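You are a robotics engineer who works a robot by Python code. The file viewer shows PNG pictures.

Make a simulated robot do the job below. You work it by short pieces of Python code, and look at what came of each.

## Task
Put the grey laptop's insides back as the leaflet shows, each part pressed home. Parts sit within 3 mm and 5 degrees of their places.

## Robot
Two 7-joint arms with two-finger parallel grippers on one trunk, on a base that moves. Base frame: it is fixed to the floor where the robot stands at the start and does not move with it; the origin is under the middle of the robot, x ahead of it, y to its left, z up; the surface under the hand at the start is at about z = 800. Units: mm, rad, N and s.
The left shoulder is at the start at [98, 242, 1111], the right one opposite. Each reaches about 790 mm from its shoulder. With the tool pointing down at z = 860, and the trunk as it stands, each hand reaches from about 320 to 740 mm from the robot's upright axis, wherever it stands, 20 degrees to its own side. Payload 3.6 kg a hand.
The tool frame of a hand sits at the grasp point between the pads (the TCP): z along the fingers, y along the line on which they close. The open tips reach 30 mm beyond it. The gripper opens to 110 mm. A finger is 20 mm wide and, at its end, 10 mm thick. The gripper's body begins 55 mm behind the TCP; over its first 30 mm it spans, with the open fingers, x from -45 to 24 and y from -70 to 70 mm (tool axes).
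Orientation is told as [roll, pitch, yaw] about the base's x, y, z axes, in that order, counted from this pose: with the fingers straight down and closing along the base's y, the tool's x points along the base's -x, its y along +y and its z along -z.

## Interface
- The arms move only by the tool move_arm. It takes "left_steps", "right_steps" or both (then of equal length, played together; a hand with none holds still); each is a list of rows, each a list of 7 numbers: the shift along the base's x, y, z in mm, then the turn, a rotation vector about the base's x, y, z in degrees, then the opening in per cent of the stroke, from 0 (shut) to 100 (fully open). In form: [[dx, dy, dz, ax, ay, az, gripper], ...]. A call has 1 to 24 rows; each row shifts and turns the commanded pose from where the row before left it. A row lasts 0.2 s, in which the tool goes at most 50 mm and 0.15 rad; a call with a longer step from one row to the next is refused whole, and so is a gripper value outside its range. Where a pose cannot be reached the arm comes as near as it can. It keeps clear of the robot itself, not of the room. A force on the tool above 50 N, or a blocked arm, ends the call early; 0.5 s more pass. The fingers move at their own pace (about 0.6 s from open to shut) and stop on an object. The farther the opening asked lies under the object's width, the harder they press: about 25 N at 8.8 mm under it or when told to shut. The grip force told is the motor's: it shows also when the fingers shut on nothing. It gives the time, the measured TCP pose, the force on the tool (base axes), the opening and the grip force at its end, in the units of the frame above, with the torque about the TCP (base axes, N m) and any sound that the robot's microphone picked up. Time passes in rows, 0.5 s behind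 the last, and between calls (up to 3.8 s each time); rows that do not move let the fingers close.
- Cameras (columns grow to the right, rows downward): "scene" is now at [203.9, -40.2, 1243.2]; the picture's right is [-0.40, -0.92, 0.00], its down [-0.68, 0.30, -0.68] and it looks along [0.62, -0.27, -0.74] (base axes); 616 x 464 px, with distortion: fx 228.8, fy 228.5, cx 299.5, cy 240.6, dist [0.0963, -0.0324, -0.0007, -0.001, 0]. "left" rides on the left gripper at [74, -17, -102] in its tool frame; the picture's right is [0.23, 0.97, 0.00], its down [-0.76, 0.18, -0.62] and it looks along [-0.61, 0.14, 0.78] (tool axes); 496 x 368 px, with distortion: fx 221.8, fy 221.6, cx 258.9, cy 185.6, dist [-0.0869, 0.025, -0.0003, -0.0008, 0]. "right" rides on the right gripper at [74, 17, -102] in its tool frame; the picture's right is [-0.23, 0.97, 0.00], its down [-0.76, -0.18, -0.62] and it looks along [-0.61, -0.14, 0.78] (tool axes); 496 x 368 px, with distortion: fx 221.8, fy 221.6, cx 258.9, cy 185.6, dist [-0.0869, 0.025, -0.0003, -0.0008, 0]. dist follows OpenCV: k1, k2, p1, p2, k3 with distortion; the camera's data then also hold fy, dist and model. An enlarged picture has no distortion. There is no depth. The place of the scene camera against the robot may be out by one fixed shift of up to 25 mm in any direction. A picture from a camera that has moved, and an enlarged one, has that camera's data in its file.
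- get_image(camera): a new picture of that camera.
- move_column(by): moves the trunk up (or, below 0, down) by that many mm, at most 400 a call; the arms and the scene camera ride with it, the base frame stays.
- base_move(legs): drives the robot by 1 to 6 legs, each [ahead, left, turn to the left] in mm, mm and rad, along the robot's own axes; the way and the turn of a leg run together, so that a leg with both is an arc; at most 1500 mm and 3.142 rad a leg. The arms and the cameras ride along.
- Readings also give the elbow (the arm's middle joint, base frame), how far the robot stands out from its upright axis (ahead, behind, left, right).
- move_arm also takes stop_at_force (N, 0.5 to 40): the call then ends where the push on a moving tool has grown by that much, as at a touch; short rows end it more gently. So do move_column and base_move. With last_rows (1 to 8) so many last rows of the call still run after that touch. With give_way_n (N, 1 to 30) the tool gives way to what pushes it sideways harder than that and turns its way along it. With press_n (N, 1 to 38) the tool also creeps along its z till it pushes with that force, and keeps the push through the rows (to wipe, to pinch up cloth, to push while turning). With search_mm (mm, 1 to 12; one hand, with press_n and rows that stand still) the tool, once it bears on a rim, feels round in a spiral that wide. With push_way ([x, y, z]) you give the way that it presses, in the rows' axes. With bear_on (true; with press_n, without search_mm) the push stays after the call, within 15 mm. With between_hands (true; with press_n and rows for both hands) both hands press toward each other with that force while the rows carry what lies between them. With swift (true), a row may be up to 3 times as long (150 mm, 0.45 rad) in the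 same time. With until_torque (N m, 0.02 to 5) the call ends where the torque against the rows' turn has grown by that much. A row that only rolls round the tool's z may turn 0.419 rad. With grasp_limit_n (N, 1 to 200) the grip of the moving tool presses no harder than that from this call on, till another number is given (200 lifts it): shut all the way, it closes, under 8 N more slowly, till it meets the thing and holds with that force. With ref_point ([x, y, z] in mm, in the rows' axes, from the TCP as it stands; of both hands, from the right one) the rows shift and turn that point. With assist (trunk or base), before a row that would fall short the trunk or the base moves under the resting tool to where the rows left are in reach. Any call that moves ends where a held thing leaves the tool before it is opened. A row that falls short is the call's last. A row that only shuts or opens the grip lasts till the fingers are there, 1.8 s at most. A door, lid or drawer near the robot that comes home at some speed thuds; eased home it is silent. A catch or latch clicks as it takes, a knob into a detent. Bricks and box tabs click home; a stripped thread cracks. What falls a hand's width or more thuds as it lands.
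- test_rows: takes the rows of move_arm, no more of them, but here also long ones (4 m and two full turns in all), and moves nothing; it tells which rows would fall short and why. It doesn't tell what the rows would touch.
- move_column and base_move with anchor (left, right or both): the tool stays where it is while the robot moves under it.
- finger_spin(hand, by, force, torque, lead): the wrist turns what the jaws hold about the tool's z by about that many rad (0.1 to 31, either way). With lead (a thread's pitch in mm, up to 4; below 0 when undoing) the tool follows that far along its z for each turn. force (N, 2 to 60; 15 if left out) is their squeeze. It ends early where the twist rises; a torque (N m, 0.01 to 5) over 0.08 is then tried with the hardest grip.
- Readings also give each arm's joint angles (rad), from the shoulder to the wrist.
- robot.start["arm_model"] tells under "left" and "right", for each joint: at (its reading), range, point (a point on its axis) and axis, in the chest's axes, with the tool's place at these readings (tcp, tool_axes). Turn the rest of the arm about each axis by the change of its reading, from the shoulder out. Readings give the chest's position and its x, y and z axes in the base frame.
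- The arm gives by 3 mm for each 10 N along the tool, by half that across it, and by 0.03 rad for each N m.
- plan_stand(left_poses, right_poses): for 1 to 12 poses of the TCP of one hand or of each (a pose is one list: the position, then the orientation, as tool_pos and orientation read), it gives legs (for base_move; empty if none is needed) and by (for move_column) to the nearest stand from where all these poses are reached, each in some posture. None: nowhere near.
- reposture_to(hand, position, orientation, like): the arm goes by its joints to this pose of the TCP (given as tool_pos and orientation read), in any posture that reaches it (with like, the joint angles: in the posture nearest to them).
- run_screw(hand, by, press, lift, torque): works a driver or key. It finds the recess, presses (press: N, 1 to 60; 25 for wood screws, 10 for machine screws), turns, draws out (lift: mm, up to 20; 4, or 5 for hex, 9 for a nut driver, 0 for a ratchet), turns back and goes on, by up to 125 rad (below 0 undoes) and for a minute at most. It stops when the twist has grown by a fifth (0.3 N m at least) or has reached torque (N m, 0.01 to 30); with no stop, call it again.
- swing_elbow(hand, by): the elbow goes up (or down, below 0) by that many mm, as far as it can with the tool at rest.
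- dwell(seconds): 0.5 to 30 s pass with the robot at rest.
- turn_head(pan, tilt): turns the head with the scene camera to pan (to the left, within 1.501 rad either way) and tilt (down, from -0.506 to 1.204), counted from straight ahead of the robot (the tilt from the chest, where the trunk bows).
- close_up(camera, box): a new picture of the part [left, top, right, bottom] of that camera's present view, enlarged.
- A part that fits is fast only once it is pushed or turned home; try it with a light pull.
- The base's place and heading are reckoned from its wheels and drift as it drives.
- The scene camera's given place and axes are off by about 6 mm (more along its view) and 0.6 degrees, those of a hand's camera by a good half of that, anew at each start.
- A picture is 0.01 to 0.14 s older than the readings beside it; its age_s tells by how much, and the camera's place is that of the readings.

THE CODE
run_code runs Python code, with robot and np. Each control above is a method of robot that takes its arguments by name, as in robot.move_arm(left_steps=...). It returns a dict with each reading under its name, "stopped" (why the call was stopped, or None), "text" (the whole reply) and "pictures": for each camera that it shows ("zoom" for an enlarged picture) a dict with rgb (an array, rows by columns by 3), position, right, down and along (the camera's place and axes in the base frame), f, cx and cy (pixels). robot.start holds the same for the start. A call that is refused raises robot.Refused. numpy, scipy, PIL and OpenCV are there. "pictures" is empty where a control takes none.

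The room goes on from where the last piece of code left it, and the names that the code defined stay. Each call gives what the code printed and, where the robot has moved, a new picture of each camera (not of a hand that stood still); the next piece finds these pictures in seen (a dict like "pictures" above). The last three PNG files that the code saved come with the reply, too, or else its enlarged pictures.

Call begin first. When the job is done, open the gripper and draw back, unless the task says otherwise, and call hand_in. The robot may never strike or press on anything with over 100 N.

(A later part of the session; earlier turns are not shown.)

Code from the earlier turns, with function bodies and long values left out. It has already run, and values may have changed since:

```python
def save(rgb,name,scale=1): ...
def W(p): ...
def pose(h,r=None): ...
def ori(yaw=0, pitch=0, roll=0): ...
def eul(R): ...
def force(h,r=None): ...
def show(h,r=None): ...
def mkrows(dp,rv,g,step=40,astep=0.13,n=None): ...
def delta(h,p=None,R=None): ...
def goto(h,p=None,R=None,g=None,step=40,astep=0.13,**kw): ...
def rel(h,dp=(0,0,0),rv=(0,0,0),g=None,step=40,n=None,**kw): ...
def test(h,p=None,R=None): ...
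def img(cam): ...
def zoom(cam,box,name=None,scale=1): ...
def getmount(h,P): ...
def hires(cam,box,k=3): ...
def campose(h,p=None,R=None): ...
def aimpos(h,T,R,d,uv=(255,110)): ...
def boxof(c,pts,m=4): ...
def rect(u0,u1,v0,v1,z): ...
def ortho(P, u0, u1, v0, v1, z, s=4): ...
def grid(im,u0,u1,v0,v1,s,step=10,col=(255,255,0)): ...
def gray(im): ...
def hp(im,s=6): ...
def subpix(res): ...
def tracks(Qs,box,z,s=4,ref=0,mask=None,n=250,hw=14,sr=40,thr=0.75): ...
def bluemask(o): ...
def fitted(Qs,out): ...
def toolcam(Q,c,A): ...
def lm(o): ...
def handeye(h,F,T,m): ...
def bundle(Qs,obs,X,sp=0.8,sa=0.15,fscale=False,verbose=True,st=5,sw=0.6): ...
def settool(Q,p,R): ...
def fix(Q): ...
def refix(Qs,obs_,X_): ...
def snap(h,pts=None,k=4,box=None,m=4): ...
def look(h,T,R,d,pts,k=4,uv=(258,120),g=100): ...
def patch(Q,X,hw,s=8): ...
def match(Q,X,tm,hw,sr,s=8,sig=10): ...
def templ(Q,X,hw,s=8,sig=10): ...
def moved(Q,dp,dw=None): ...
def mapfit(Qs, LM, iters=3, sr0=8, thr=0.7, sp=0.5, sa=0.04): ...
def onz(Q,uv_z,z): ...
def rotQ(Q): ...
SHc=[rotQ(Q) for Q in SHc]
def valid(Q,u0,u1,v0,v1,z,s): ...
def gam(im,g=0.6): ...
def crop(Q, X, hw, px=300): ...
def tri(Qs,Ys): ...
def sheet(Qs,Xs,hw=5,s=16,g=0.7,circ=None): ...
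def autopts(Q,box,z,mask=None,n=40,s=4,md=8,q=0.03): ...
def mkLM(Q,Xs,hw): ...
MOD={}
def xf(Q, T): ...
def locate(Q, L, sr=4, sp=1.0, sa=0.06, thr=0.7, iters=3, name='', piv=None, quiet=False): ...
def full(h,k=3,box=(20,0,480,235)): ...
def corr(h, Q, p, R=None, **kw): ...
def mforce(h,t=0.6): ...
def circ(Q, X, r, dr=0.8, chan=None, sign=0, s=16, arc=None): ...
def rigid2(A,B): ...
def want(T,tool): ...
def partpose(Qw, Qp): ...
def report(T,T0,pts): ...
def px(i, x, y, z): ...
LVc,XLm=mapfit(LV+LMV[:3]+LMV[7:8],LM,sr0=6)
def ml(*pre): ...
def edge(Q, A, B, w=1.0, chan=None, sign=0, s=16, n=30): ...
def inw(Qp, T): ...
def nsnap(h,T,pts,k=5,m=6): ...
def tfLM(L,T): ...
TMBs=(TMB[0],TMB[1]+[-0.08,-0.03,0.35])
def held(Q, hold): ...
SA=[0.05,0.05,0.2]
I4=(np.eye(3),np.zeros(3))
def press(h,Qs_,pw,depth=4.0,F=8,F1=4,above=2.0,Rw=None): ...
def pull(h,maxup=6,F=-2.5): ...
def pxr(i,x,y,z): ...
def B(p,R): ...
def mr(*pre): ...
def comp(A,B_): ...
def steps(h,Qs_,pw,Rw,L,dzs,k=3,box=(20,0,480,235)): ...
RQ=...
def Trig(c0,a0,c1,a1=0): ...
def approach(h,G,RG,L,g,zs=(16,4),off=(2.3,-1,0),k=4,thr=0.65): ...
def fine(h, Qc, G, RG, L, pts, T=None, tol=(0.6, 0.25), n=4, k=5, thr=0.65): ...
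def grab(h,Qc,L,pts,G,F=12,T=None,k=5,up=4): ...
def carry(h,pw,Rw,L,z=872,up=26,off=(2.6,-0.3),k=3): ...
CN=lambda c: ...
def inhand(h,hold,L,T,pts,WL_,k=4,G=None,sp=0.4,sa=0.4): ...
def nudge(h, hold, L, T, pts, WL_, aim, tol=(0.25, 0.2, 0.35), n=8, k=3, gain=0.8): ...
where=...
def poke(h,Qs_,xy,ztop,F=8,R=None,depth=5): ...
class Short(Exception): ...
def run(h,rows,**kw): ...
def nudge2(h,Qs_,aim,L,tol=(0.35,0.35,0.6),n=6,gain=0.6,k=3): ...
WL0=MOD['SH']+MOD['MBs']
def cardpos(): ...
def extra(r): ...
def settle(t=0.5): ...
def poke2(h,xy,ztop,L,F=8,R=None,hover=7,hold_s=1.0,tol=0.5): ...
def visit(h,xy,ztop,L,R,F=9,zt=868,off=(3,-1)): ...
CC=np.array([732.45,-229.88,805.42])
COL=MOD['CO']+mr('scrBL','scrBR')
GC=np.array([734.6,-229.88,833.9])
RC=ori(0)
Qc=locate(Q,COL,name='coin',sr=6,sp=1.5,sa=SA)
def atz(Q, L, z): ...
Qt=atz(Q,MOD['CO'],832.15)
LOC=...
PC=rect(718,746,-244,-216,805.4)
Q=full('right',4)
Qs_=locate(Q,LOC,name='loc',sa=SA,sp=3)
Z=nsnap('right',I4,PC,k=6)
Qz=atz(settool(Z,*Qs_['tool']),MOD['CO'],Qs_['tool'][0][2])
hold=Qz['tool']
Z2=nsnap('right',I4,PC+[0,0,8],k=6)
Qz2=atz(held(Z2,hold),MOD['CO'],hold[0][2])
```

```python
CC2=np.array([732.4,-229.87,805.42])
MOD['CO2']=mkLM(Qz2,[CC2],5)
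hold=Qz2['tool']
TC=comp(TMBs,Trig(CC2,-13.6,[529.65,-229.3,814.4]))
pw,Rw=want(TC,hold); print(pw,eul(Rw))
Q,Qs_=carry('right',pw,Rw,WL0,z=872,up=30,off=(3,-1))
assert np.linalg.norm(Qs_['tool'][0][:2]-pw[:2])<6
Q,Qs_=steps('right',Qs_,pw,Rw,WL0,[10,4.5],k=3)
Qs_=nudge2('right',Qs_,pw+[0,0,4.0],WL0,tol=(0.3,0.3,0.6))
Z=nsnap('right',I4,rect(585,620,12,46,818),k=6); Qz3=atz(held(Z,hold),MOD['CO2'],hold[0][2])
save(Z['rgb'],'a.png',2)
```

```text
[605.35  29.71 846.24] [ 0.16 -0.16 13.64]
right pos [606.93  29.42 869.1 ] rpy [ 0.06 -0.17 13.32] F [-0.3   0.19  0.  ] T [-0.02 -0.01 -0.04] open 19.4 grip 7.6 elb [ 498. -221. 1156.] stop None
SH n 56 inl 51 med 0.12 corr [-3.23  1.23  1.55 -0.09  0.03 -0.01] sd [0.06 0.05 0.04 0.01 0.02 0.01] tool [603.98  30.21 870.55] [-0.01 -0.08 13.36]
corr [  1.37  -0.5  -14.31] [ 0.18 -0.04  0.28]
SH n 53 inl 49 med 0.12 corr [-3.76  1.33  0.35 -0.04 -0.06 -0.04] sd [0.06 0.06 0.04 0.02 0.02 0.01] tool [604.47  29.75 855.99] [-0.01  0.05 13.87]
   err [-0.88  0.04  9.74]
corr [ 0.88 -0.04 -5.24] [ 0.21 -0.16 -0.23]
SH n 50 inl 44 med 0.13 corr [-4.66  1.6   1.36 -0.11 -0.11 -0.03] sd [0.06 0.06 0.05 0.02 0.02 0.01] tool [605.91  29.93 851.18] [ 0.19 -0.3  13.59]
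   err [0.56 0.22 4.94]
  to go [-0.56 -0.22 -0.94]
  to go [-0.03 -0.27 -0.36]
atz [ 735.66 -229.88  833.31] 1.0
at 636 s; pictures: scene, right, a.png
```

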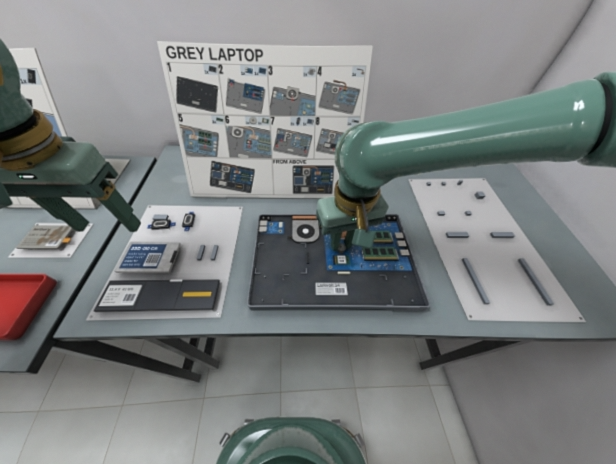

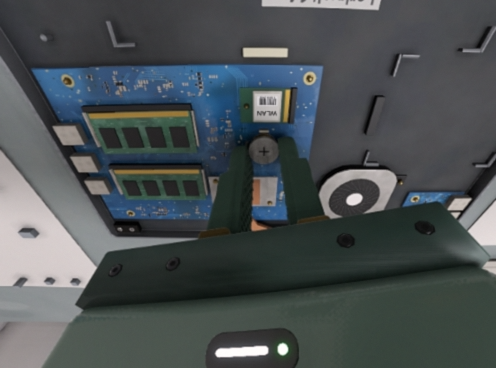

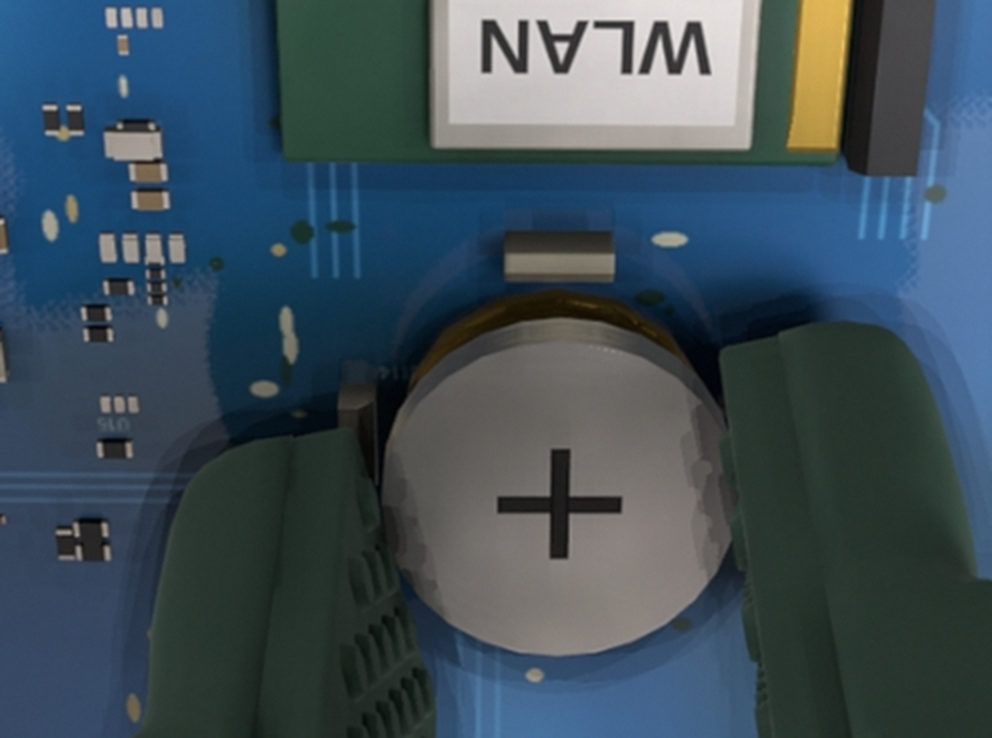

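```python
r=corr('right',Qs_,pw+[0,0,-1.2],None,step=0.25,stop_at_force=2); print(mforce('right'))
Q=full('right',3); Qs_=locate(Q,WL0,name='SH',sa=SA,sp=3,sr=6); e=Qs_['tool'][0]-pw; print(e)
Z=nsnap('right',I4,rect(585,620,12,46,818),k=6); Qz3=atz(held(Z,hold),MOD['CO2'],hold[0][2]); ims=[Z['rgb']]
if np.abs(e[:2]).max()<0.7 and e[2]<2.3:
    rel('right',g=21,n=6); print(mforce('right'))
    rel('right',[0,0,8],step=2); settle()
    Q=full('right',3); Qs_=locate(Q,WL0,name='SH',sa=SA,sp=3,sr=6)
    Z=settool(nsnap('right',I4,rect(585,620,12,46,818),k=6),*Qs_['tool']); ims.append(Z['rgb'])
    print(circ(Z,TC[0]@CC2+TC[1],9.85,dr=0.8),TC[0]@CC2+TC[1])
save(np.hstack([i[:360,:490] for i in ims]),'a.png',1.5)
```

```text
corr [-0.03 -0.27 -5.56] [0. 0. 0.]
  >> 641.4 stopped in row 22 (right hand): the force on the tool changed by as much as was asked
[-0.    0.05  0.43]
SH n 49 inl 42 med 0.14 corr [-4.28  1.27  0.13 -0.09 -0.07  0.02] sd [0.05 0.06 0.05 0.02 0.02 0.01] tool [605.37  29.7  847.54] [ 0.17 -0.3  13.58]
[ 0.01 -0.01  1.3 ]
atz [ 735.72 -229.88  833.31] 1.0
[ 0.04 -0.39  1.38]
SH n 47 inl 43 med 0.13 corr [-3.81  0.26  0.3  -0.08 -0.04  0.01] sd [0.06 0.07 0.05 0.02 0.02 0.01] tool [605.65  29.44 855.59] [ 0.18 -0.29 13.58]
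(array([602.64,  28.71, 818.35]), np.float64(9.96525754284321), np.float64(0.019962800220309163)) [602.11  28.93 818.35]
at 646 s; pictures: scene, right, a.png
```

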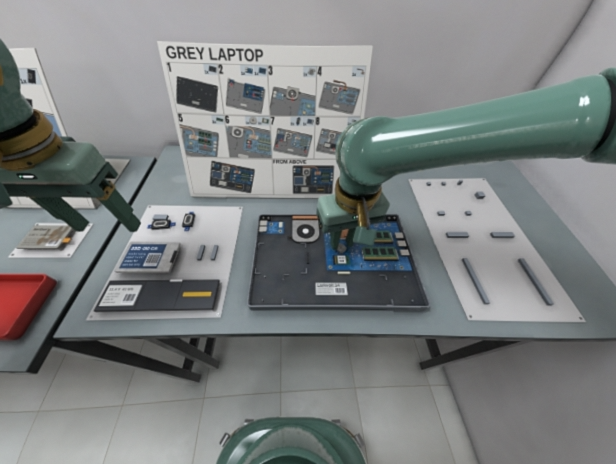

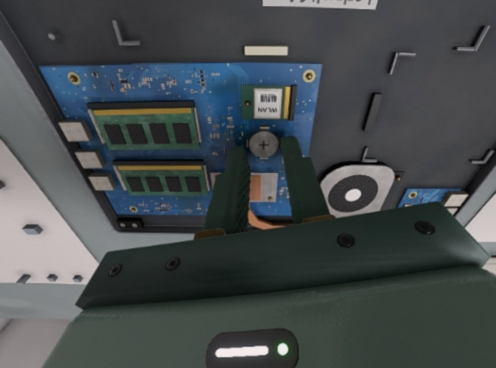

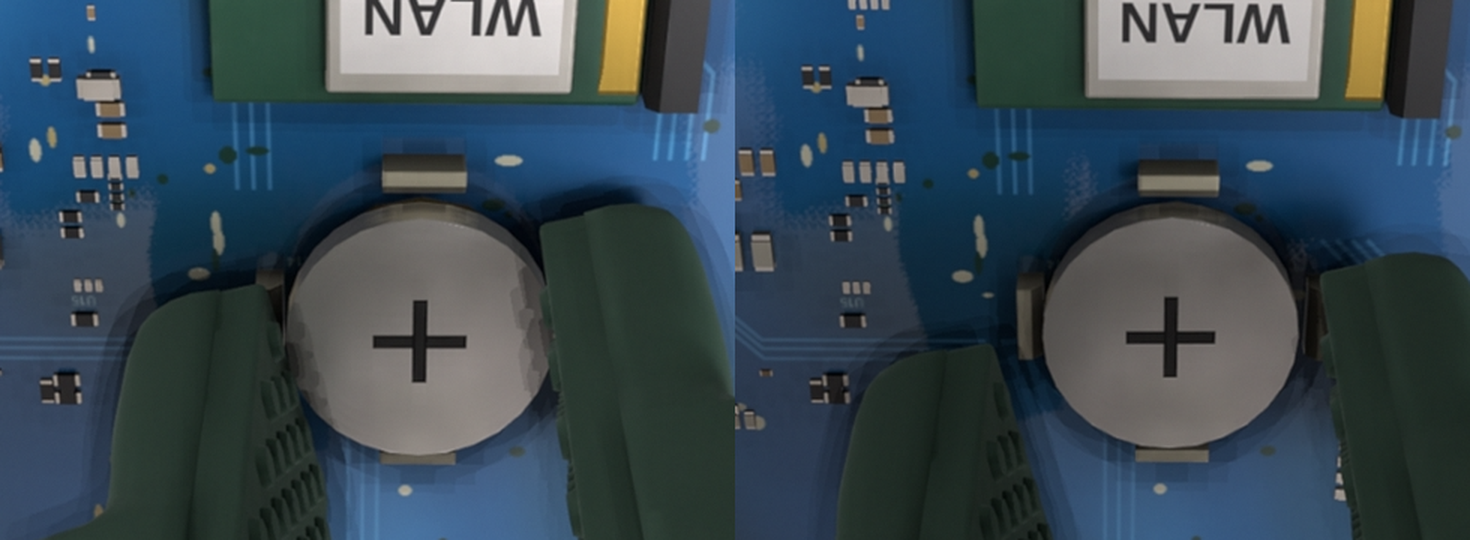

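```python
poke2('right',[602.1,28.9],818.5,WL0,F=9,R=ori(0),tol=0.7)
rel('right',[0,0,18],step=3); rel('right',g=45,n=4); settle()
Q=full('right',3); Qs_=locate(Q,WL0,name='SH',sa=SA,sp=3,sr=6)
Z=settool(nsnap('right',I4,rect(555,625,5,52,818),k=6),*Qs_['tool'])
print(circ(Z,TC[0]@CC2+TC[1],9.85,dr=0.8),TC[0]@CC2+TC[1])
save(ortho(Z,555,625,5,52,818,14),'a.png')
```

```text
corr [-3.55 -0.54 -0.09] [ -0.21   0.26 -13.58]
corr [-0.03 -0.55 -4.79] [0. 0. 0.]
  >> 655.7 heard: snap | stopped in row 21 (right hand): the force on the tool changed by as much as was asked
SNAP F [-0.54  1.08  1.18] tip at [601.67  28.48 818.74]
SH n 50 inl 42 med 0.14 corr [-4.03  1.56  0.98 -0.04 -0.04 -0.03] sd [0.06 0.05 0.05 0.01 0.02 0.01] tool [601.54  28.42 866.77] [ 0.16 -0.03  0.18]
(array([602.34,  29.11, 818.35]), np.float64(9.980080621170584), np.float64(0.019683412779921916)) [602.11  28.93 818.35]
at 660 s; pictures: scene, right, a.png
```

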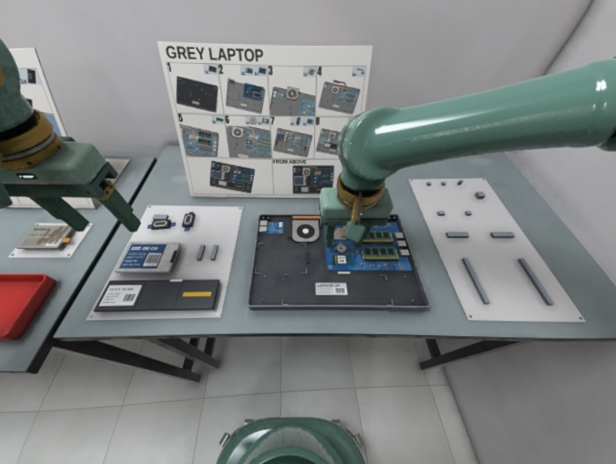

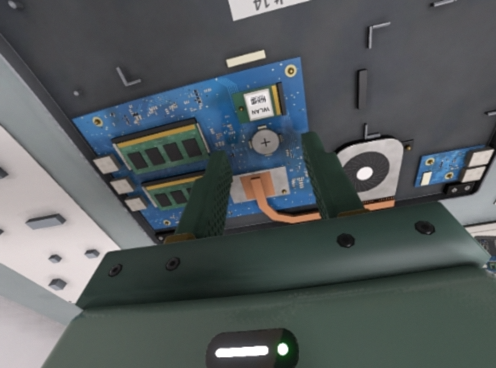

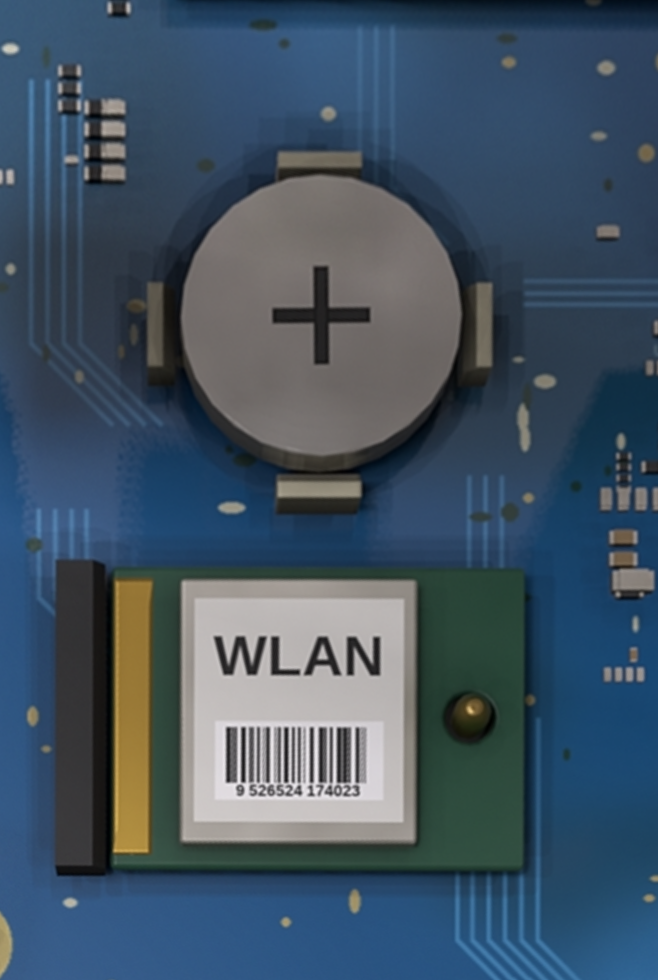

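```python
rel('right',[0,0,30]); goto('right',[560,-270,960],ori(0),g=40)
Qd=LVc[3]; zs_=816.05
eb=edge(Qd,[620,385,zs_],[620,470,zs_],w=2);ef=edge(Qd,[550,385,zs_],[550,470,zs_],w=2);el=edge(Qd,[556,474,zs_],[614,474,zs_],w=2);er=edge(Qd,[553,374.5,zs_],[566,374.5,zs_],w=2); print(eb,ef,el,er,sep='\n')
save(grid(ortho(Qd,540,630,365,485,zs_,9),540,630,365,485,9,10),'a.png')
gs=[[545,104.5,815.2],[617.5,104.5,815.2],[545,207,815.2],[617.5,207,815.2],[541,150.5,815.2],[541,-52.4,815.2],[480,150.5,815.2],[480,-52.4,815.2]]
def bestview(X): return min(SHc,key=lambda Q:np.linalg.norm(Q['position'][:2]-X[:2])/(Q['position'][2]-812)+ (10 if not(patch(Q,X,5,2).astype(int).sum(2).min()>0 and np.median(np.diff(patch(Q,X,5,2).astype(int)[...,:2],axis=2))<8) else 0))
ims=[sheet([bestview(np.array(X_))],[X_],hw=6,s=24) for X_ in gs]
save(np.vstack([np.hstack(ims[:4]),np.hstack(ims[4:])]),'b.png')
save(np.vstack([sheet([SHc[i] for i in (1,2,4,6,7)],[[512,211,z] for z in (820,822)],hw=7,s=14),sheet([SHc[i] for i in (8,8,9,10,11)],[[530,-113,z] for z in (820,822)],hw=7,s=14)]),'c.png')
for yw0,yw1 in ((4,0),(-82,0),(-82,-180)):
    dp,rv=delta('left',[685,400,880],ori(yw0))
    rows=mkrows(dp,rv,30,n=6)+mkrows(np.array([-173,-488,0.]),np.array([0,0,np.radians(yw1-yw0)]),30,n=14)+mkrows(np.array([0,0,-35.]),np.zeros(3),30,n=1)
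    print(yw0,yw1,robot.test_rows(left_steps=rows)['text'])
```

```text
(array([620.47, 385.  , 816.05]), array([620.93, 470.  , 816.05]), 0.02)
(array([551.44, 385.  , 816.05]), array([551.85, 470.  , 816.05]), 0.01)
(array([556.  , 473.61, 816.05]), array([614.  , 473.94, 816.05]), 0.08)
(array([553.  , 375.25, 816.05]), array([566.  , 375.19, 816.05]), 0.01)
4 0 left hand would fall short: row 20 (row 20: joint 2 at its end (1 is at the shoulder); short by 29.0 mm and 0.0 rad; no clear posture reaches the last pose from here; it does with the base -71.0 mm ahead and -71.0 to the left; it does with the tool turned by [-0.244, 0.105, 0.0] rad about the base axes; with assist the robot looks for a place from which the rows are in reach)
-82 0 left hand would fall short: row 20, 21 (row 20: joint 2 at its end (1 is at the shoulder); short by 28.0 mm and 0.07 rad; no clear posture reaches the last pose from here; it does with the base -71.0 mm ahead and -71.0 to the left; it does with the tool turned by [-0.244, 0.105, 0.0] rad about the base axes; with assist the robot looks for a place from which the rows are in reach)
-82 -180 left hand would fall short: row 20, 21 (row 20: joint 2 at its end (1 is at the shoulder); short by 27.0 mm and 0.087 rad; no clear posture reaches the last pose from here; it does with the base -71.0 mm ahead and -71.0 to the left; it does with the tool turned by [-0.244, -0.087, 0.0] rad about the base axes; with assist the robot looks for a place from which the rows are in reach)
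at 663 s; pictures: scene, right, a.png, b.png, c.png
```

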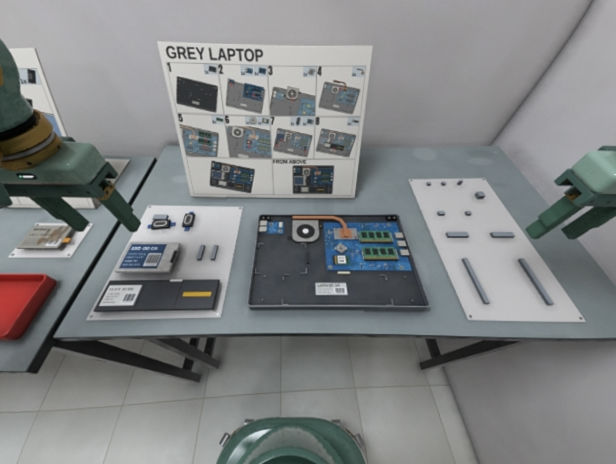

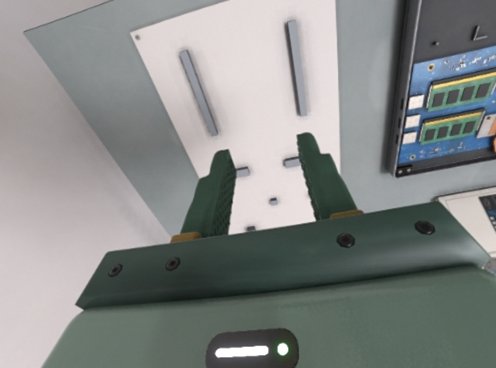

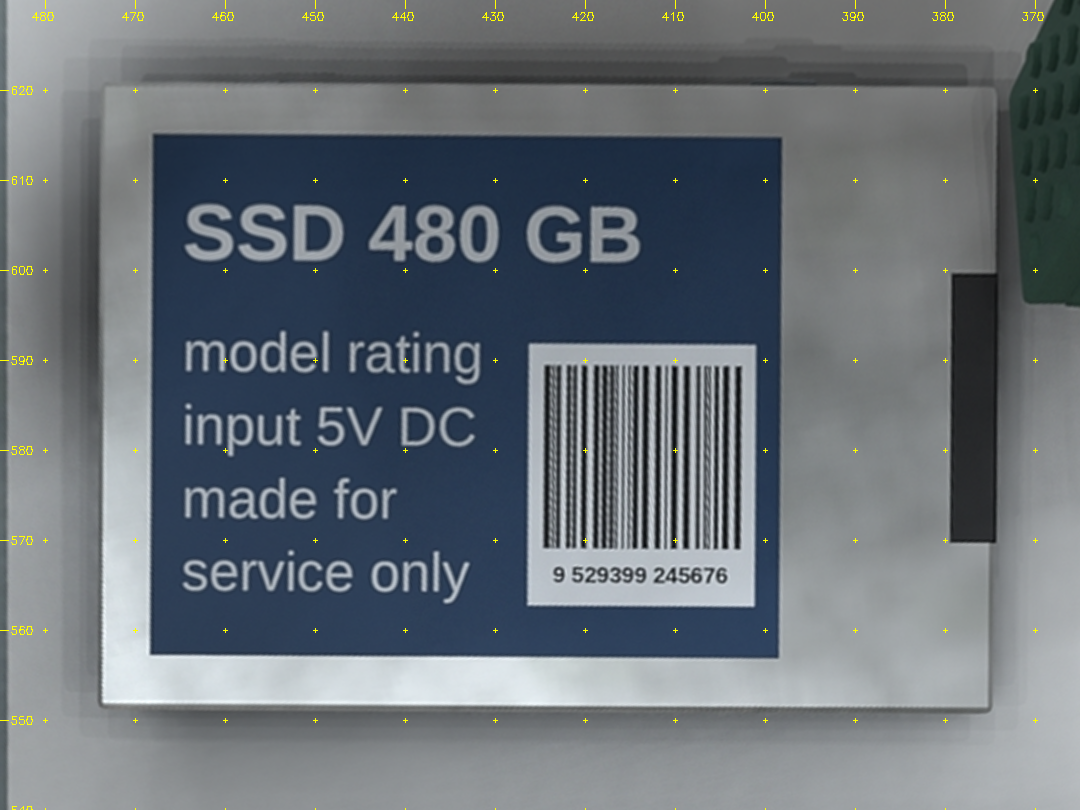

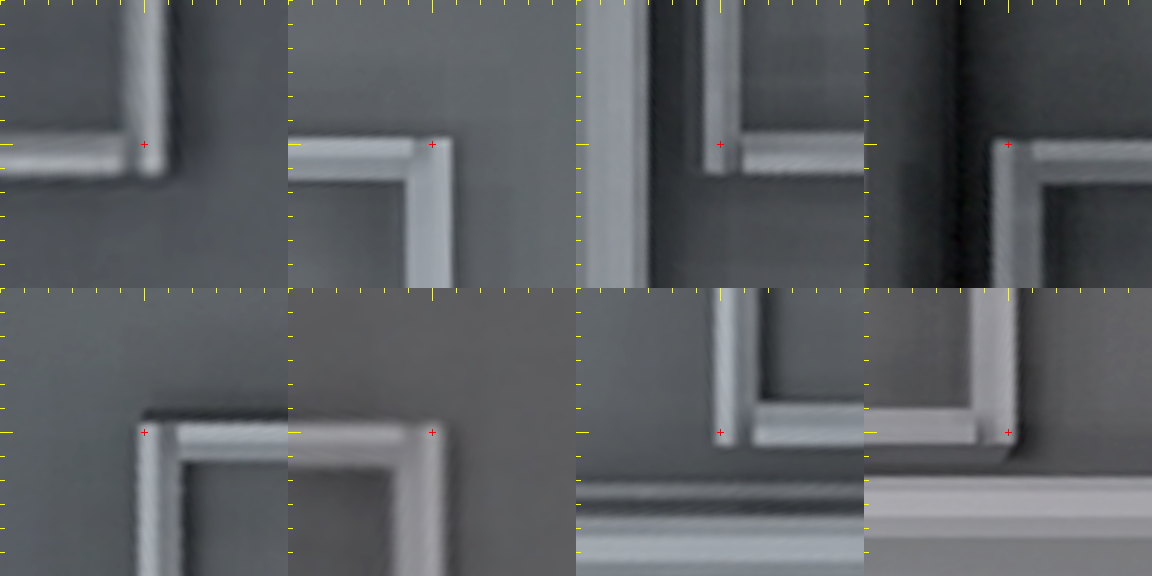

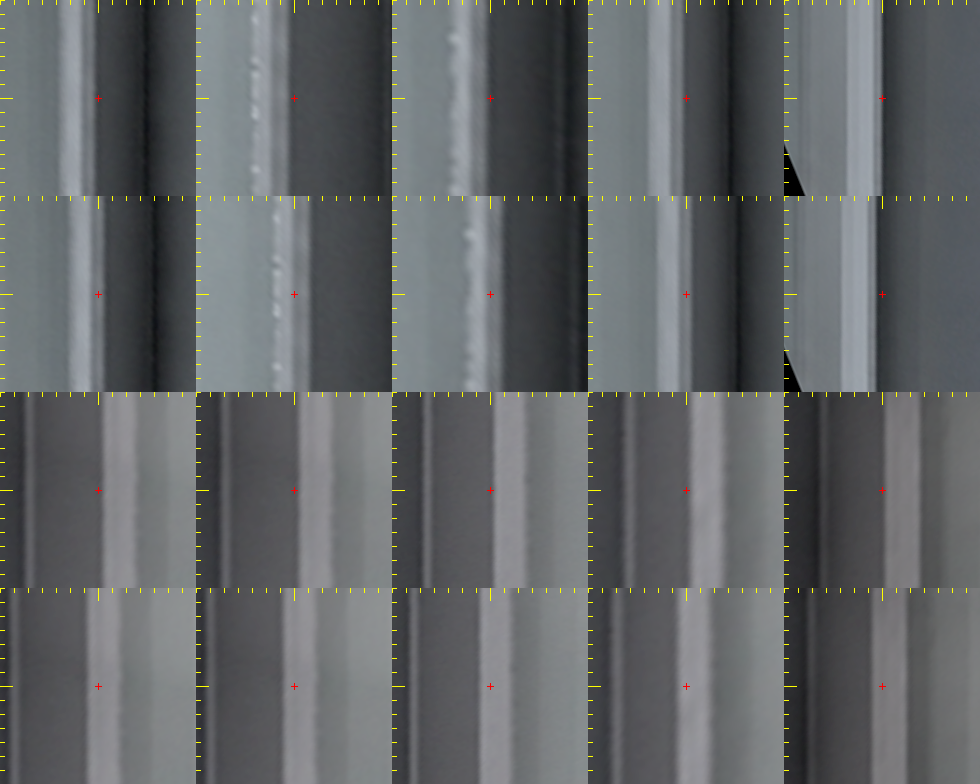

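```python
zt=804.0
save(grid(ortho(LVc[0],650,725,360,475,zt,10),650,725,360,475,10,10),'a.png')
SP={}
for nm,ks in (('A',('spAh1','spAh2')),('B',('spBh1','spBh2'))):
    hs=[]
    for k in ks:
        cs=[circ(LVc[i],[*XLm[k][:2],zt],2.1,dr=0.7,chan=[-1,0,1],sign=1) for i in (0,1)]; print(k,cs); hs.append(cs[0][0])
    SP[nm]=hs; d=hs[0]-hs[1]; print(nm,np.linalg.norm(d),np.degrees(np.arctan2(d[1],d[0])),np.mean(hs,0))
for back in (80,120,160):
    dp,rv=delta('left',[512+back,-88,880],ori(0))
    print(back,robot.test_rows(left_steps=mkrows(dp,rv,30,n=14)+mkrows(np.array([0,0,-38.]),np.zeros(3),30,n=2))['text'][:150])
```

```text
spAh1 [(array([672.89, 459.57, 804.  ]), np.float64(2.0748384360279855), np.float64(0.02455032814214353)), (array([672.89, 460.02, 804.  ]), np.float64(2.083326942322709), np.float64(0.02428118914205335))]
spAh2 [(array([679.47, 411.84, 804.  ]), np.float64(2.0495842392950236), np.float64(0.028580106008700756)), (array([679.47, 412.13, 804.  ]), np.float64(2.087366355023054), np.float64(0.025143624782125285))]
A 48.17536169313403 97.84701247178751 [676.18 435.71 804.  ]
spBh1 [(array([714.34, 380.03, 804.  ]), np.float64(2.130714724941286), np.float64(0.043044058670010044)), (array([714.28, 380.31, 804.  ]), np.float64(2.1480434411667844), np.float64(0.031862965952846434))]
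spBh2 [(array([666.05, 376.8 , 804.  ]), np.float64(2.035307801176495), np.float64(0.044803400812800875)), (array([666.08, 376.95, 804.  ]), np.float64(2.0491822105817326), np.float64(0.03766451515823599))]
B 48.398842854319476 3.8273200712676543 [690.2  378.41 804.  ]
80 left hand would fall short: row 13, 14, 16 (row 13: joint 2 at its end (1 is at the shoulder); short by 8.0 mm and 0.0 rad; no clear posture reaches t
120 left hand would fall short: row 13, 14, 16 (row 13: joint 2 at its end (1 is at the shoulder); short by 23.0 mm and 0.0 rad; no clear posture reaches 
160 left hand would fall short: row 12, 13, 14, 16 (row 12: joint 2 at its end (1 is at the shoulder); short by 7.0 mm and 0.0 rad; no clear posture reach
at 663 s; pictures: scene, a.png
```

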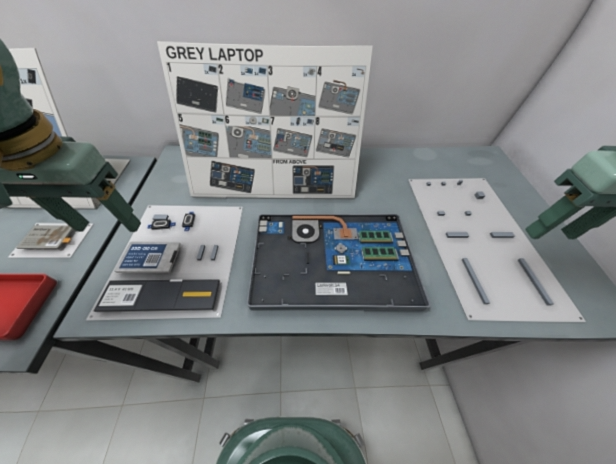

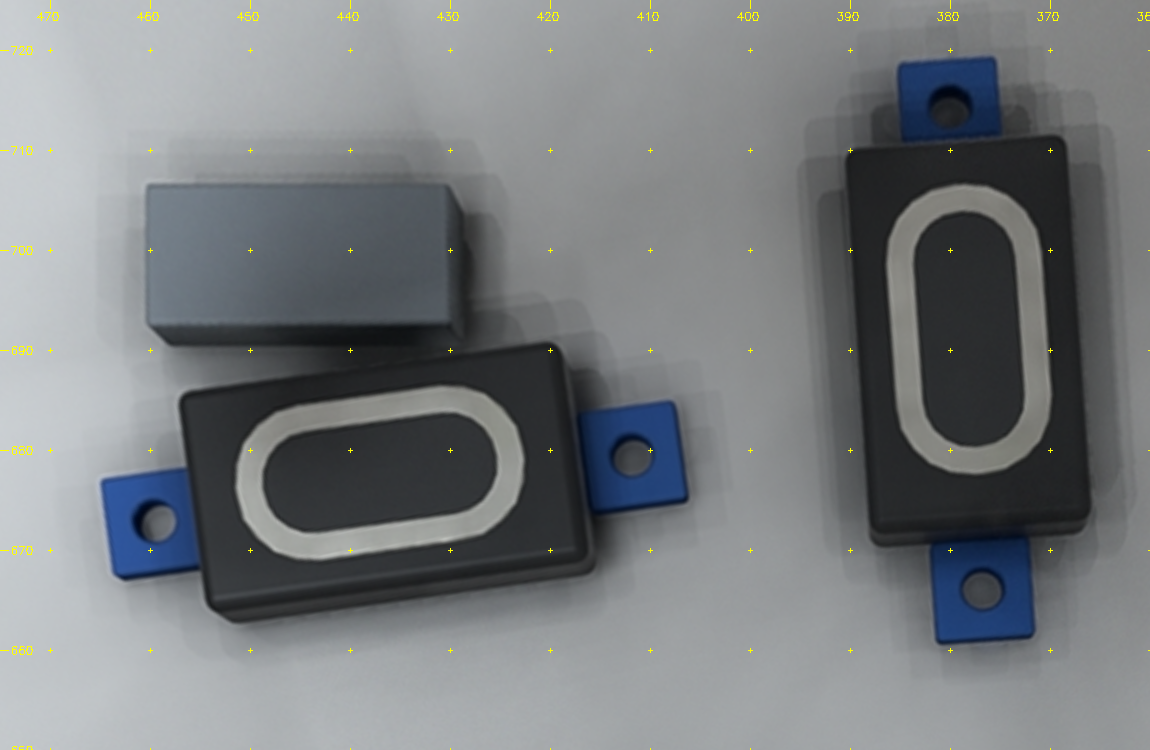

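```python
Qp0=LVc[0]
def spmodel(Q,hs):
    c=np.mean(hs,0); d=(hs[0]-hs[1]); d/=np.linalg.norm(d); n=np.array([-d[1],d[0],0]); top=np.array([0,0,6.2])
    L=mkLM(Q,hs,3.0)+mkLM(Q,[c+top],15)+mkLM(Q,[c+top+11*d,c+top-11*d],6.5)+mkLM(Q,[c+a*28.5*d+b*4.5*n for a in(1,-1) for b in(1,-1)],2)
    return L,c,np.degrees(np.arctan2(d[1],d[0]))
MOD['SB'],CSB,aB=spmodel(Qp0,SP['B']); MOD['SA'],CSA,aA=spmodel(Qp0,SP['A'])
TSB=Trig(CSB,aB,[512.45,186.6,813.5],0)
GS=np.array([*CSB[:2],835.6]); RS=ori(aB)
LL=MOD['SB']+MOD['SA']+ml('ssd','scr')
Q,Qc=approach('left',GS,RS,LL,27,zs=(16,6),off=(1,0,0))
Qp=locate(Qc,MOD['SB'],name='SB',thr=0.65)
save(Q['rgb'],'a.png',0.7)
```

```text
at n 22 inl 20 med 0.08 corr [-1.96  1.59  0.88  0.02  0.    0.12] sd [0.12 0.11 0.07 0.04 0.04 0.02] tool [691.07 379.65 850.92] [ 0.28 -0.01  4.07]
corr [-0.87 -1.24 -9.32] [-0.28 -0.01 -0.24]
at n 22 inl 20 med 0.09 corr [-1.93  1.63  0.73  0.02 -0.    0.13] sd [0.11 0.1  0.07 0.04 0.04 0.02] tool [689.98 378.38 842.01] [ 0.28 -0.01  4.08]
SB n 9 inl 9 med 0.07 corr [ 0.38  0.17 -0.67  0.    0.01 -0.05] sd [0.16 0.16 0.25 0.06 0.06 0.05] tool [690.36 378.49 841.33] [0.28 0.01 4.03]
at 667 s; pictures: scene, left, a.png
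```

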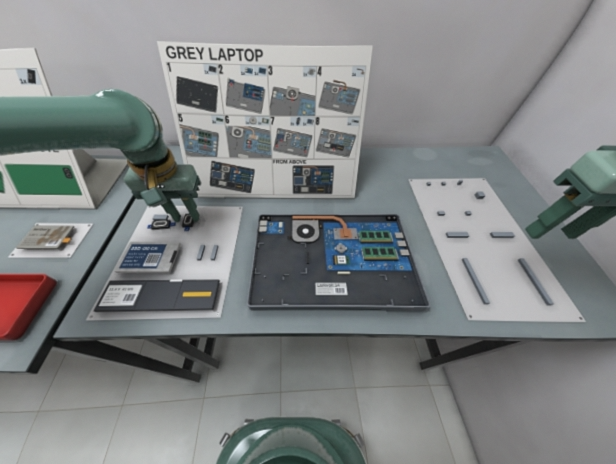

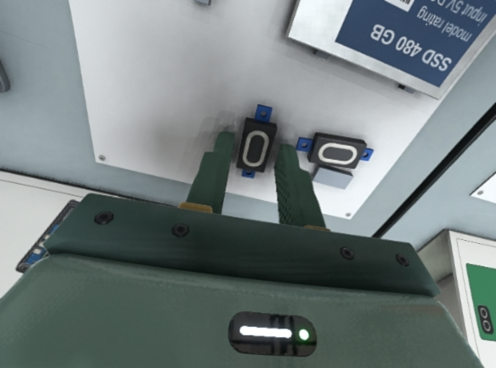

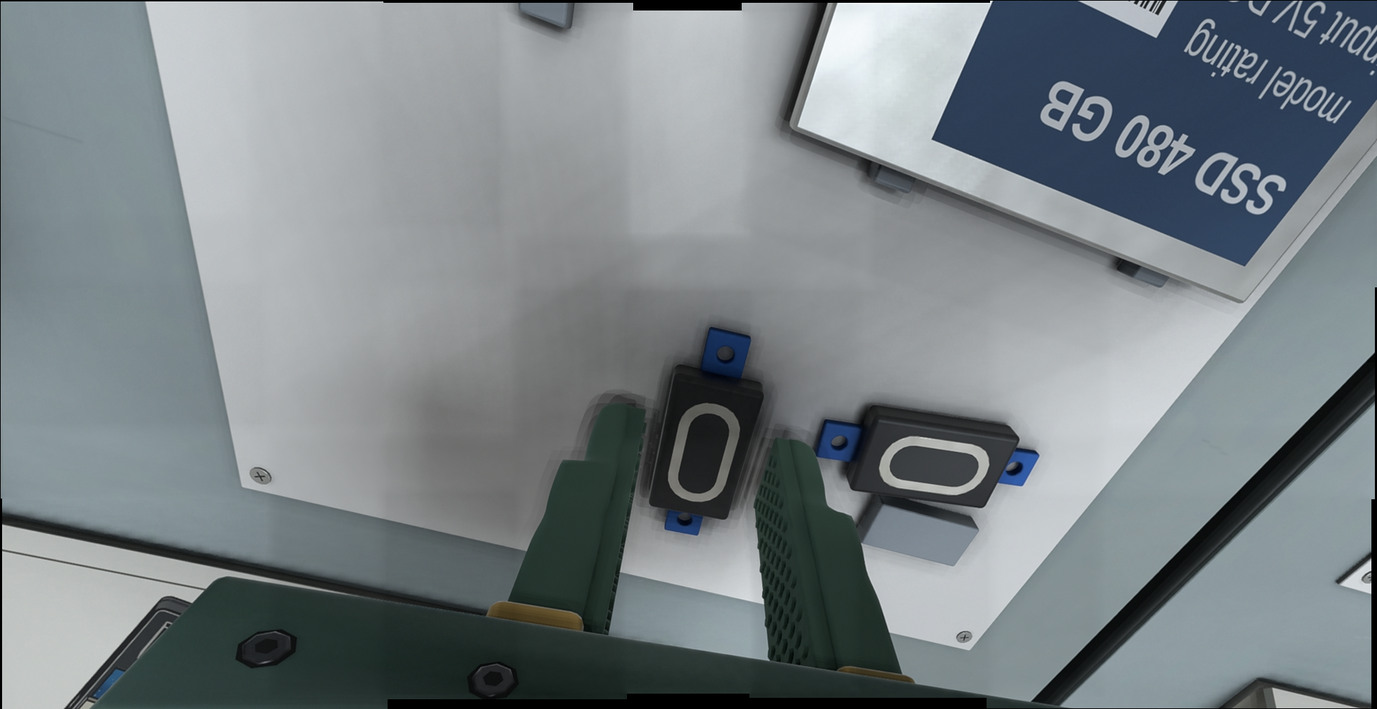

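```python
corr('left',Qc,GS,RS,step=1.2,stop_at_force=3); settle()
PS=rect(658,722,364,393,807)
Q=full('left',3); Qc=locate(Q,LL,name='at',sr=5,sp=3,sa=SA,thr=0.65)
rel('left',g=0,n=8,grasp_limit_n=15); print(mforce('left')); show('left')
Q=full('left',4); Qc=locate(Q,MOD['SA']+ml('ssd','scr'),name='mat',sr=5,sp=3,sa=SA,thr=0.65); Qp=locate(Qc,MOD['SB'],name='SB',thr=0.6,sp=0.4,sa=[0.05,0.05,1],piv=GS-[0,0,30]); hold=Qp['tool']
rel('left',[0,0,5],n=5); settle()
Q=nsnap('left',I4,PS+[0,0,5],k=5); Qp=locate(held(Q,hold),MOD['SB'],name='SB',thr=0.6,sp=0.3,sa=0.3,piv=GS-[0,0,30]); 
print([circ(Qp,h_,2.1,dr=0.5,chan=[-1,0,1],sign=1) for h_ in SP['B']])
hold=Qp['tool']; pw,Rw=want(TSB,hold); print(pw,eul(Rw))
dp,rv=delta('left',[pw[0],pw[1],875],Rw); t=robot.test_rows(left_steps=mkrows(np.array([0,0,35.]),np.zeros(3),0,n=1)+mkrows(dp-[0,0,35],rv,0,n=8)+mkrows(np.array([0,0,-32.]),np.zeros(3),0,n=1)); print(t['text'])
assert 'every row' in t['text']
Q,Qs_=carry('left',pw,Rw,MOD['SH'],z=875,up=35,off=(2.5,-1.5),k=4)
save(Q['rgb'],'a.png',0.7)
```

```text
corr [ 0.22  0.04 -6.41] [-0.28 -0.01 -0.25]
at n 22 inl 21 med 0.08 corr [-1.26  2.59  0.2   0.04 -0.02  0.17] sd [0.11 0.1  0.07 0.04 0.04 0.03] tool [690.8  378.53 835.13] [-0.25  0.1   3.6 ]
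[ 0.11 -0.26  1.17]
left pos [692.01 376.12 834.6 ] rpy [-0.29  0.17  3.41] F [-1.03  0.09  0.9 ] T [ 0.   -0.03  0.02] open 21.4 grip 14.6 elb [ 473.  551. 1114.] stop None
mat n 13 inl 11 med 0.02 corr [-1.6   2.26  0.19 -0.    0.    0.15] sd [0.12 0.11 0.1  0.05 0.04 0.03] tool [690.13 378.24 835.43] [-0.21  0.11  3.59]
SB n 9 inl 9 med 0.08 corr [ 0.38  0.52 -0.55  0.    0.01 -0.23] sd [0.09 0.04 0.18 0.05 0.05 0.08] tool [690.52 378.76 834.88] [-0.21  0.12  3.36]
SB n 8 inl 7 med 0.07 corr [ 0.   -0.02 -0.08  0.03  0.13  0.09] sd [0.11 0.04 0.2  0.26 0.17 0.08] tool [690.59 378.72 834.8 ] [-0.17  0.24  3.45]
[(array([714.56, 380.13, 804.  ]), np.float64(2.141398420085468), np.float64(0.053714875308322085)), (array([665.94, 376.8 , 804.  ]), np.float64(1.6858649535908823), np.float64(0.06077125799859062))]
[512.86 186.88 844.3 ] [-0.17  0.24 -0.37]
every row is in reach
left pos [515.04 186.62 876.  ] rpy [-0.06  0.06 -0.15] F [-0.42 -0.29  0.5 ] T [ 0.05 -0.02  0.01] open 21.4 grip 14.5 elb [ 511.  454. 1174.] stop None
SH n 18 inl 17 med 0.03 corr [-3.11  1.68 -0.49  0.01  0.02 -0.11] sd [0.15 0.13 0.16 0.04 0.04 0.03] tool [512.11 187.66 875.1 ] [-0.04  0.09 -0.23]
at 679 s; pictures: scene, left, a.png
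```

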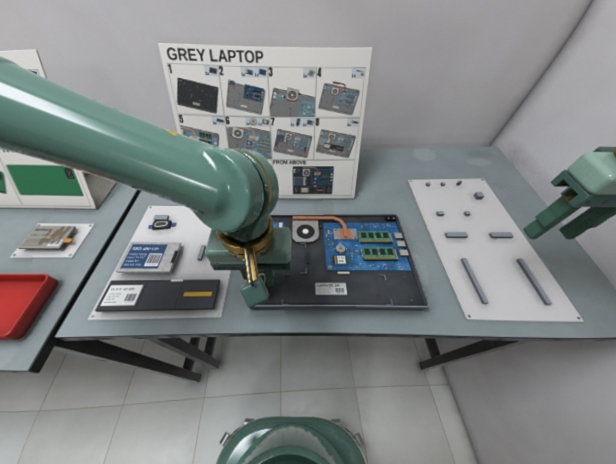

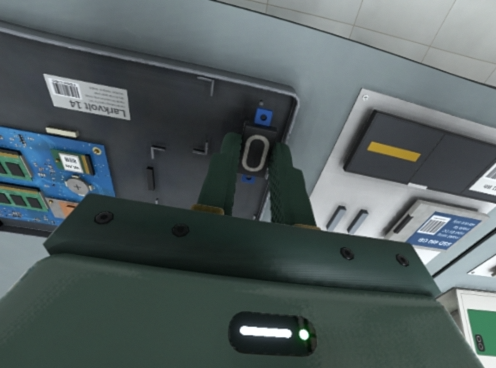

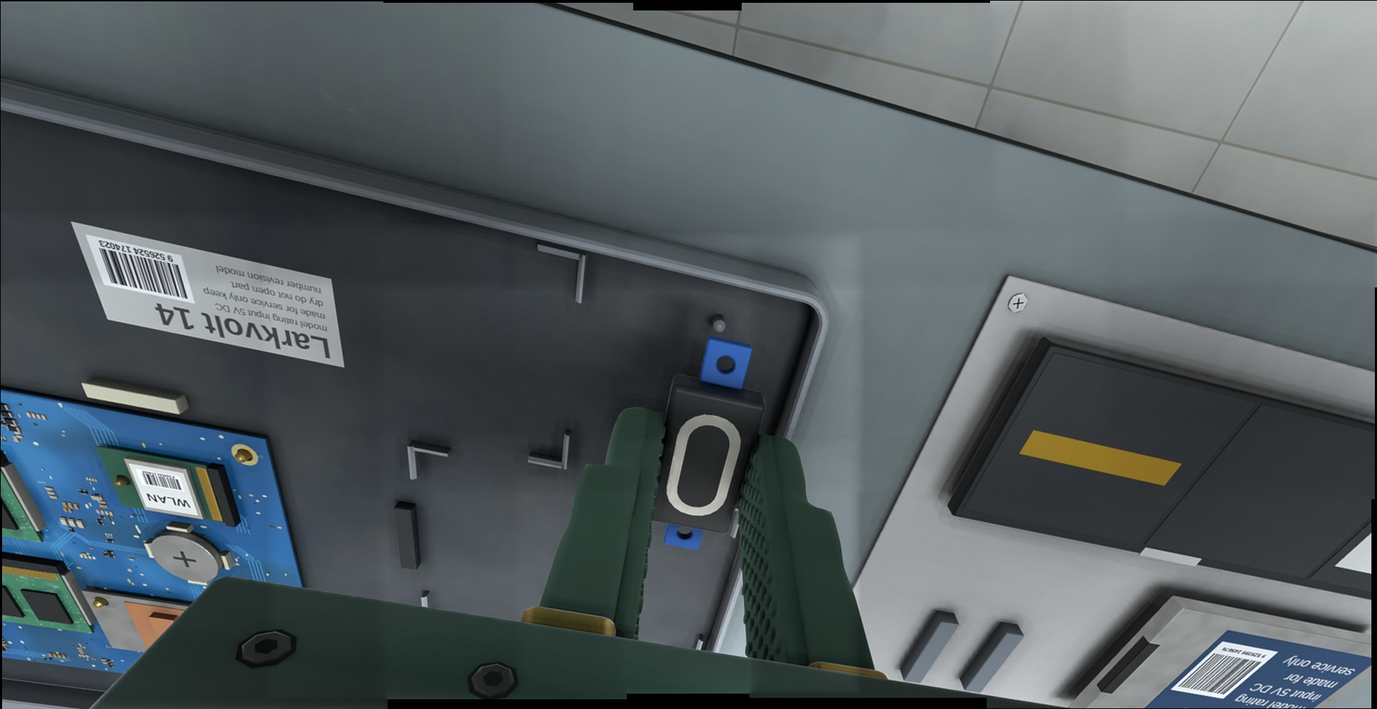

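```python
hold=(np.array([690.35,378.7,835.2]),hold[1]); pw,Rw=want(TSB,hold); print(pw)
Q,Qs_=steps('left',Qs_,pw,Rw,MOD['SH'],[13,7],k=3)
Qs_=nudge2('left',Qs_,pw+[0,0,6.5],MOD['SH'],tol=(0.45,0.45,0.8),n=4)
Z=nsnap('left',I4,rect(478,546,170,205,820),k=5); ims=[Z['rgb']]
press('left',Qs_,pw,depth=3.5,above=1.5,F=8)
Q=full('left',3); Qs_=locate(Q,MOD['SH'],name='SH',sa=SA,sp=3,sr=6); print(Qs_['tool'][0]-pw)
Z=nsnap('left',I4,rect(478,546,170,205,815),k=5); ims.append(Z['rgb'])
hh=min(i.shape[0] for i in ims); save(np.hstack([i[:hh] for i in ims]),'a.png',1.4)
```

```text
[512.62 186.88 844.7 ]
corr [  0.51  -0.79 -17.4 ] [-0.14  0.15 -0.14]
SH n 18 inl 17 med 0.03 corr [-2.43  1.97  0.28 -0.    0.02 -0.18] sd [0.14 0.11 0.14 0.04 0.04 0.03] tool [512.83 185.78 857.86] [-0.46  0.13 -0.74]
   err [ 0.2  -1.1  13.16]
corr [-0.2   1.1  -6.16] [0.29 0.11 0.36]
SH n 17 inl 16 med 0.03 corr [-2.6   1.55  0.63 -0.    0.01 -0.13] sd [0.14 0.11 0.14 0.04 0.05 0.03] tool [512.91 186.19 852.14] [ 0.02  0.12 -0.23]
   err [ 0.29 -0.69  7.44]
  to go [-0.29  0.69 -0.94]
  to go [-0.13 -0.05  0.12]
corr [-0.13 -0.05 -4.88] [0. 0. 0.]
  >> 690.2 stopped in row 15 (left hand): the force on the tool changed by as much as was asked
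NO SNAP [-0.19  0.26  1.62]
left pos [515.49 186.6  844.3 ] rpy [ 0.    0.06 -0.09] F [ 0.56 -0.52  1.8 ] T [ 0.    0.02 -0.01] open 21.4 grip 13.9 elb [ 517.  450. 1152.] stop None
SH n 14 inl 14 med 0.03 corr [-2.76  1.07  0.64 -0.02  0.01 -0.14] sd [0.14 0.12 0.15 0.04 0.05 0.03] tool [512.8  187.03 844.51] [ 0.05  0.09 -0.2 ]
[ 0.17  0.15 -0.19]
at 691 s; pictures: scene, left, a.png
```

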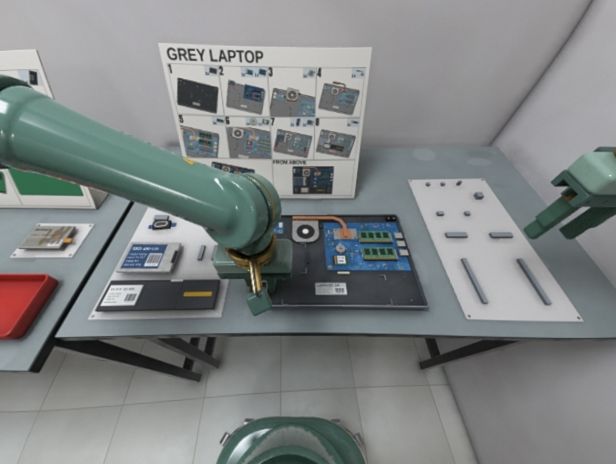

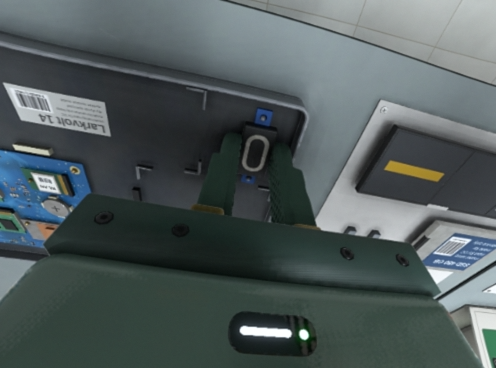

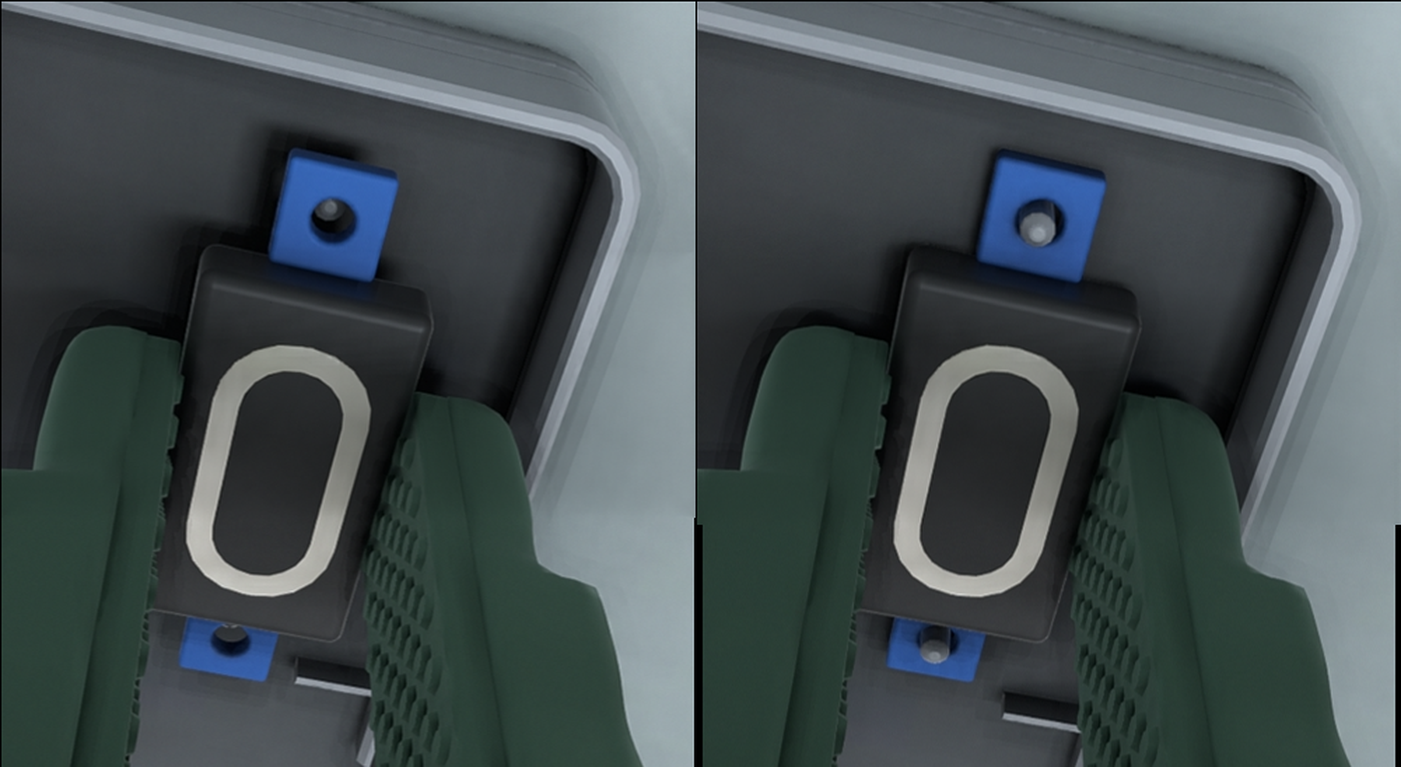

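```python
rel('left',g=23,n=5); print(mforce('left')); rel('left',[0,0,14],step=2.5); settle()
s_=poke2('left',[512.45,186.6],819.6,MOD['SH'],F=10,R=ori(0),tol=1.0)
rel('left',[0,0,14],step=3); rel('left',g=45,n=4); settle()
Q,Qs_,Qp,Tp=where('left',MOD['SB'],TSB,SP['B'],MOD['SH'],sp=0.8,sa=0.6)
save(Q['rgb'][100:900,700:1400],'a.png',1.3)
```

```text
[ 0.05 -0.08  0.12]
corr [ 0.4   1.59 -0.62] [ 0.02 -0.1   0.04]
corr [-0.34 -0.38 -5.48] [0. 0. 0.]
  >> 704.5 stopped in row 19 (left hand): the force on the tool changed by as much as was asked
no snap F [-0.3   0.71  1.66] tip at [512.44 186.28 819.05]
SH n 18 inl 17 med 0.03 corr [-3.23 -1.14  0.19  0.03  0.01  0.06] sd [0.14 0.11 0.13 0.04 0.04 0.03] tool [512.75 185.69 862.5 ] [ 0.14  0.24 -0.02]
part n 5 inl 4 med 0.11 corr [ 0.5   0.65 -0.83  0.53 -0.36 -1.43] sd [0.19 0.11 0.39 0.55 0.51 0.21] tool [690.72 377.73 852.16] [ 0.64 -0.15  2.38]
  off [[-0.53, -0.02, 0.66], [-0.52, -1.23, 1.01]] rot [-0.5   0.4   1.43]
at 709 s; pictures: scene, left, a.png
```

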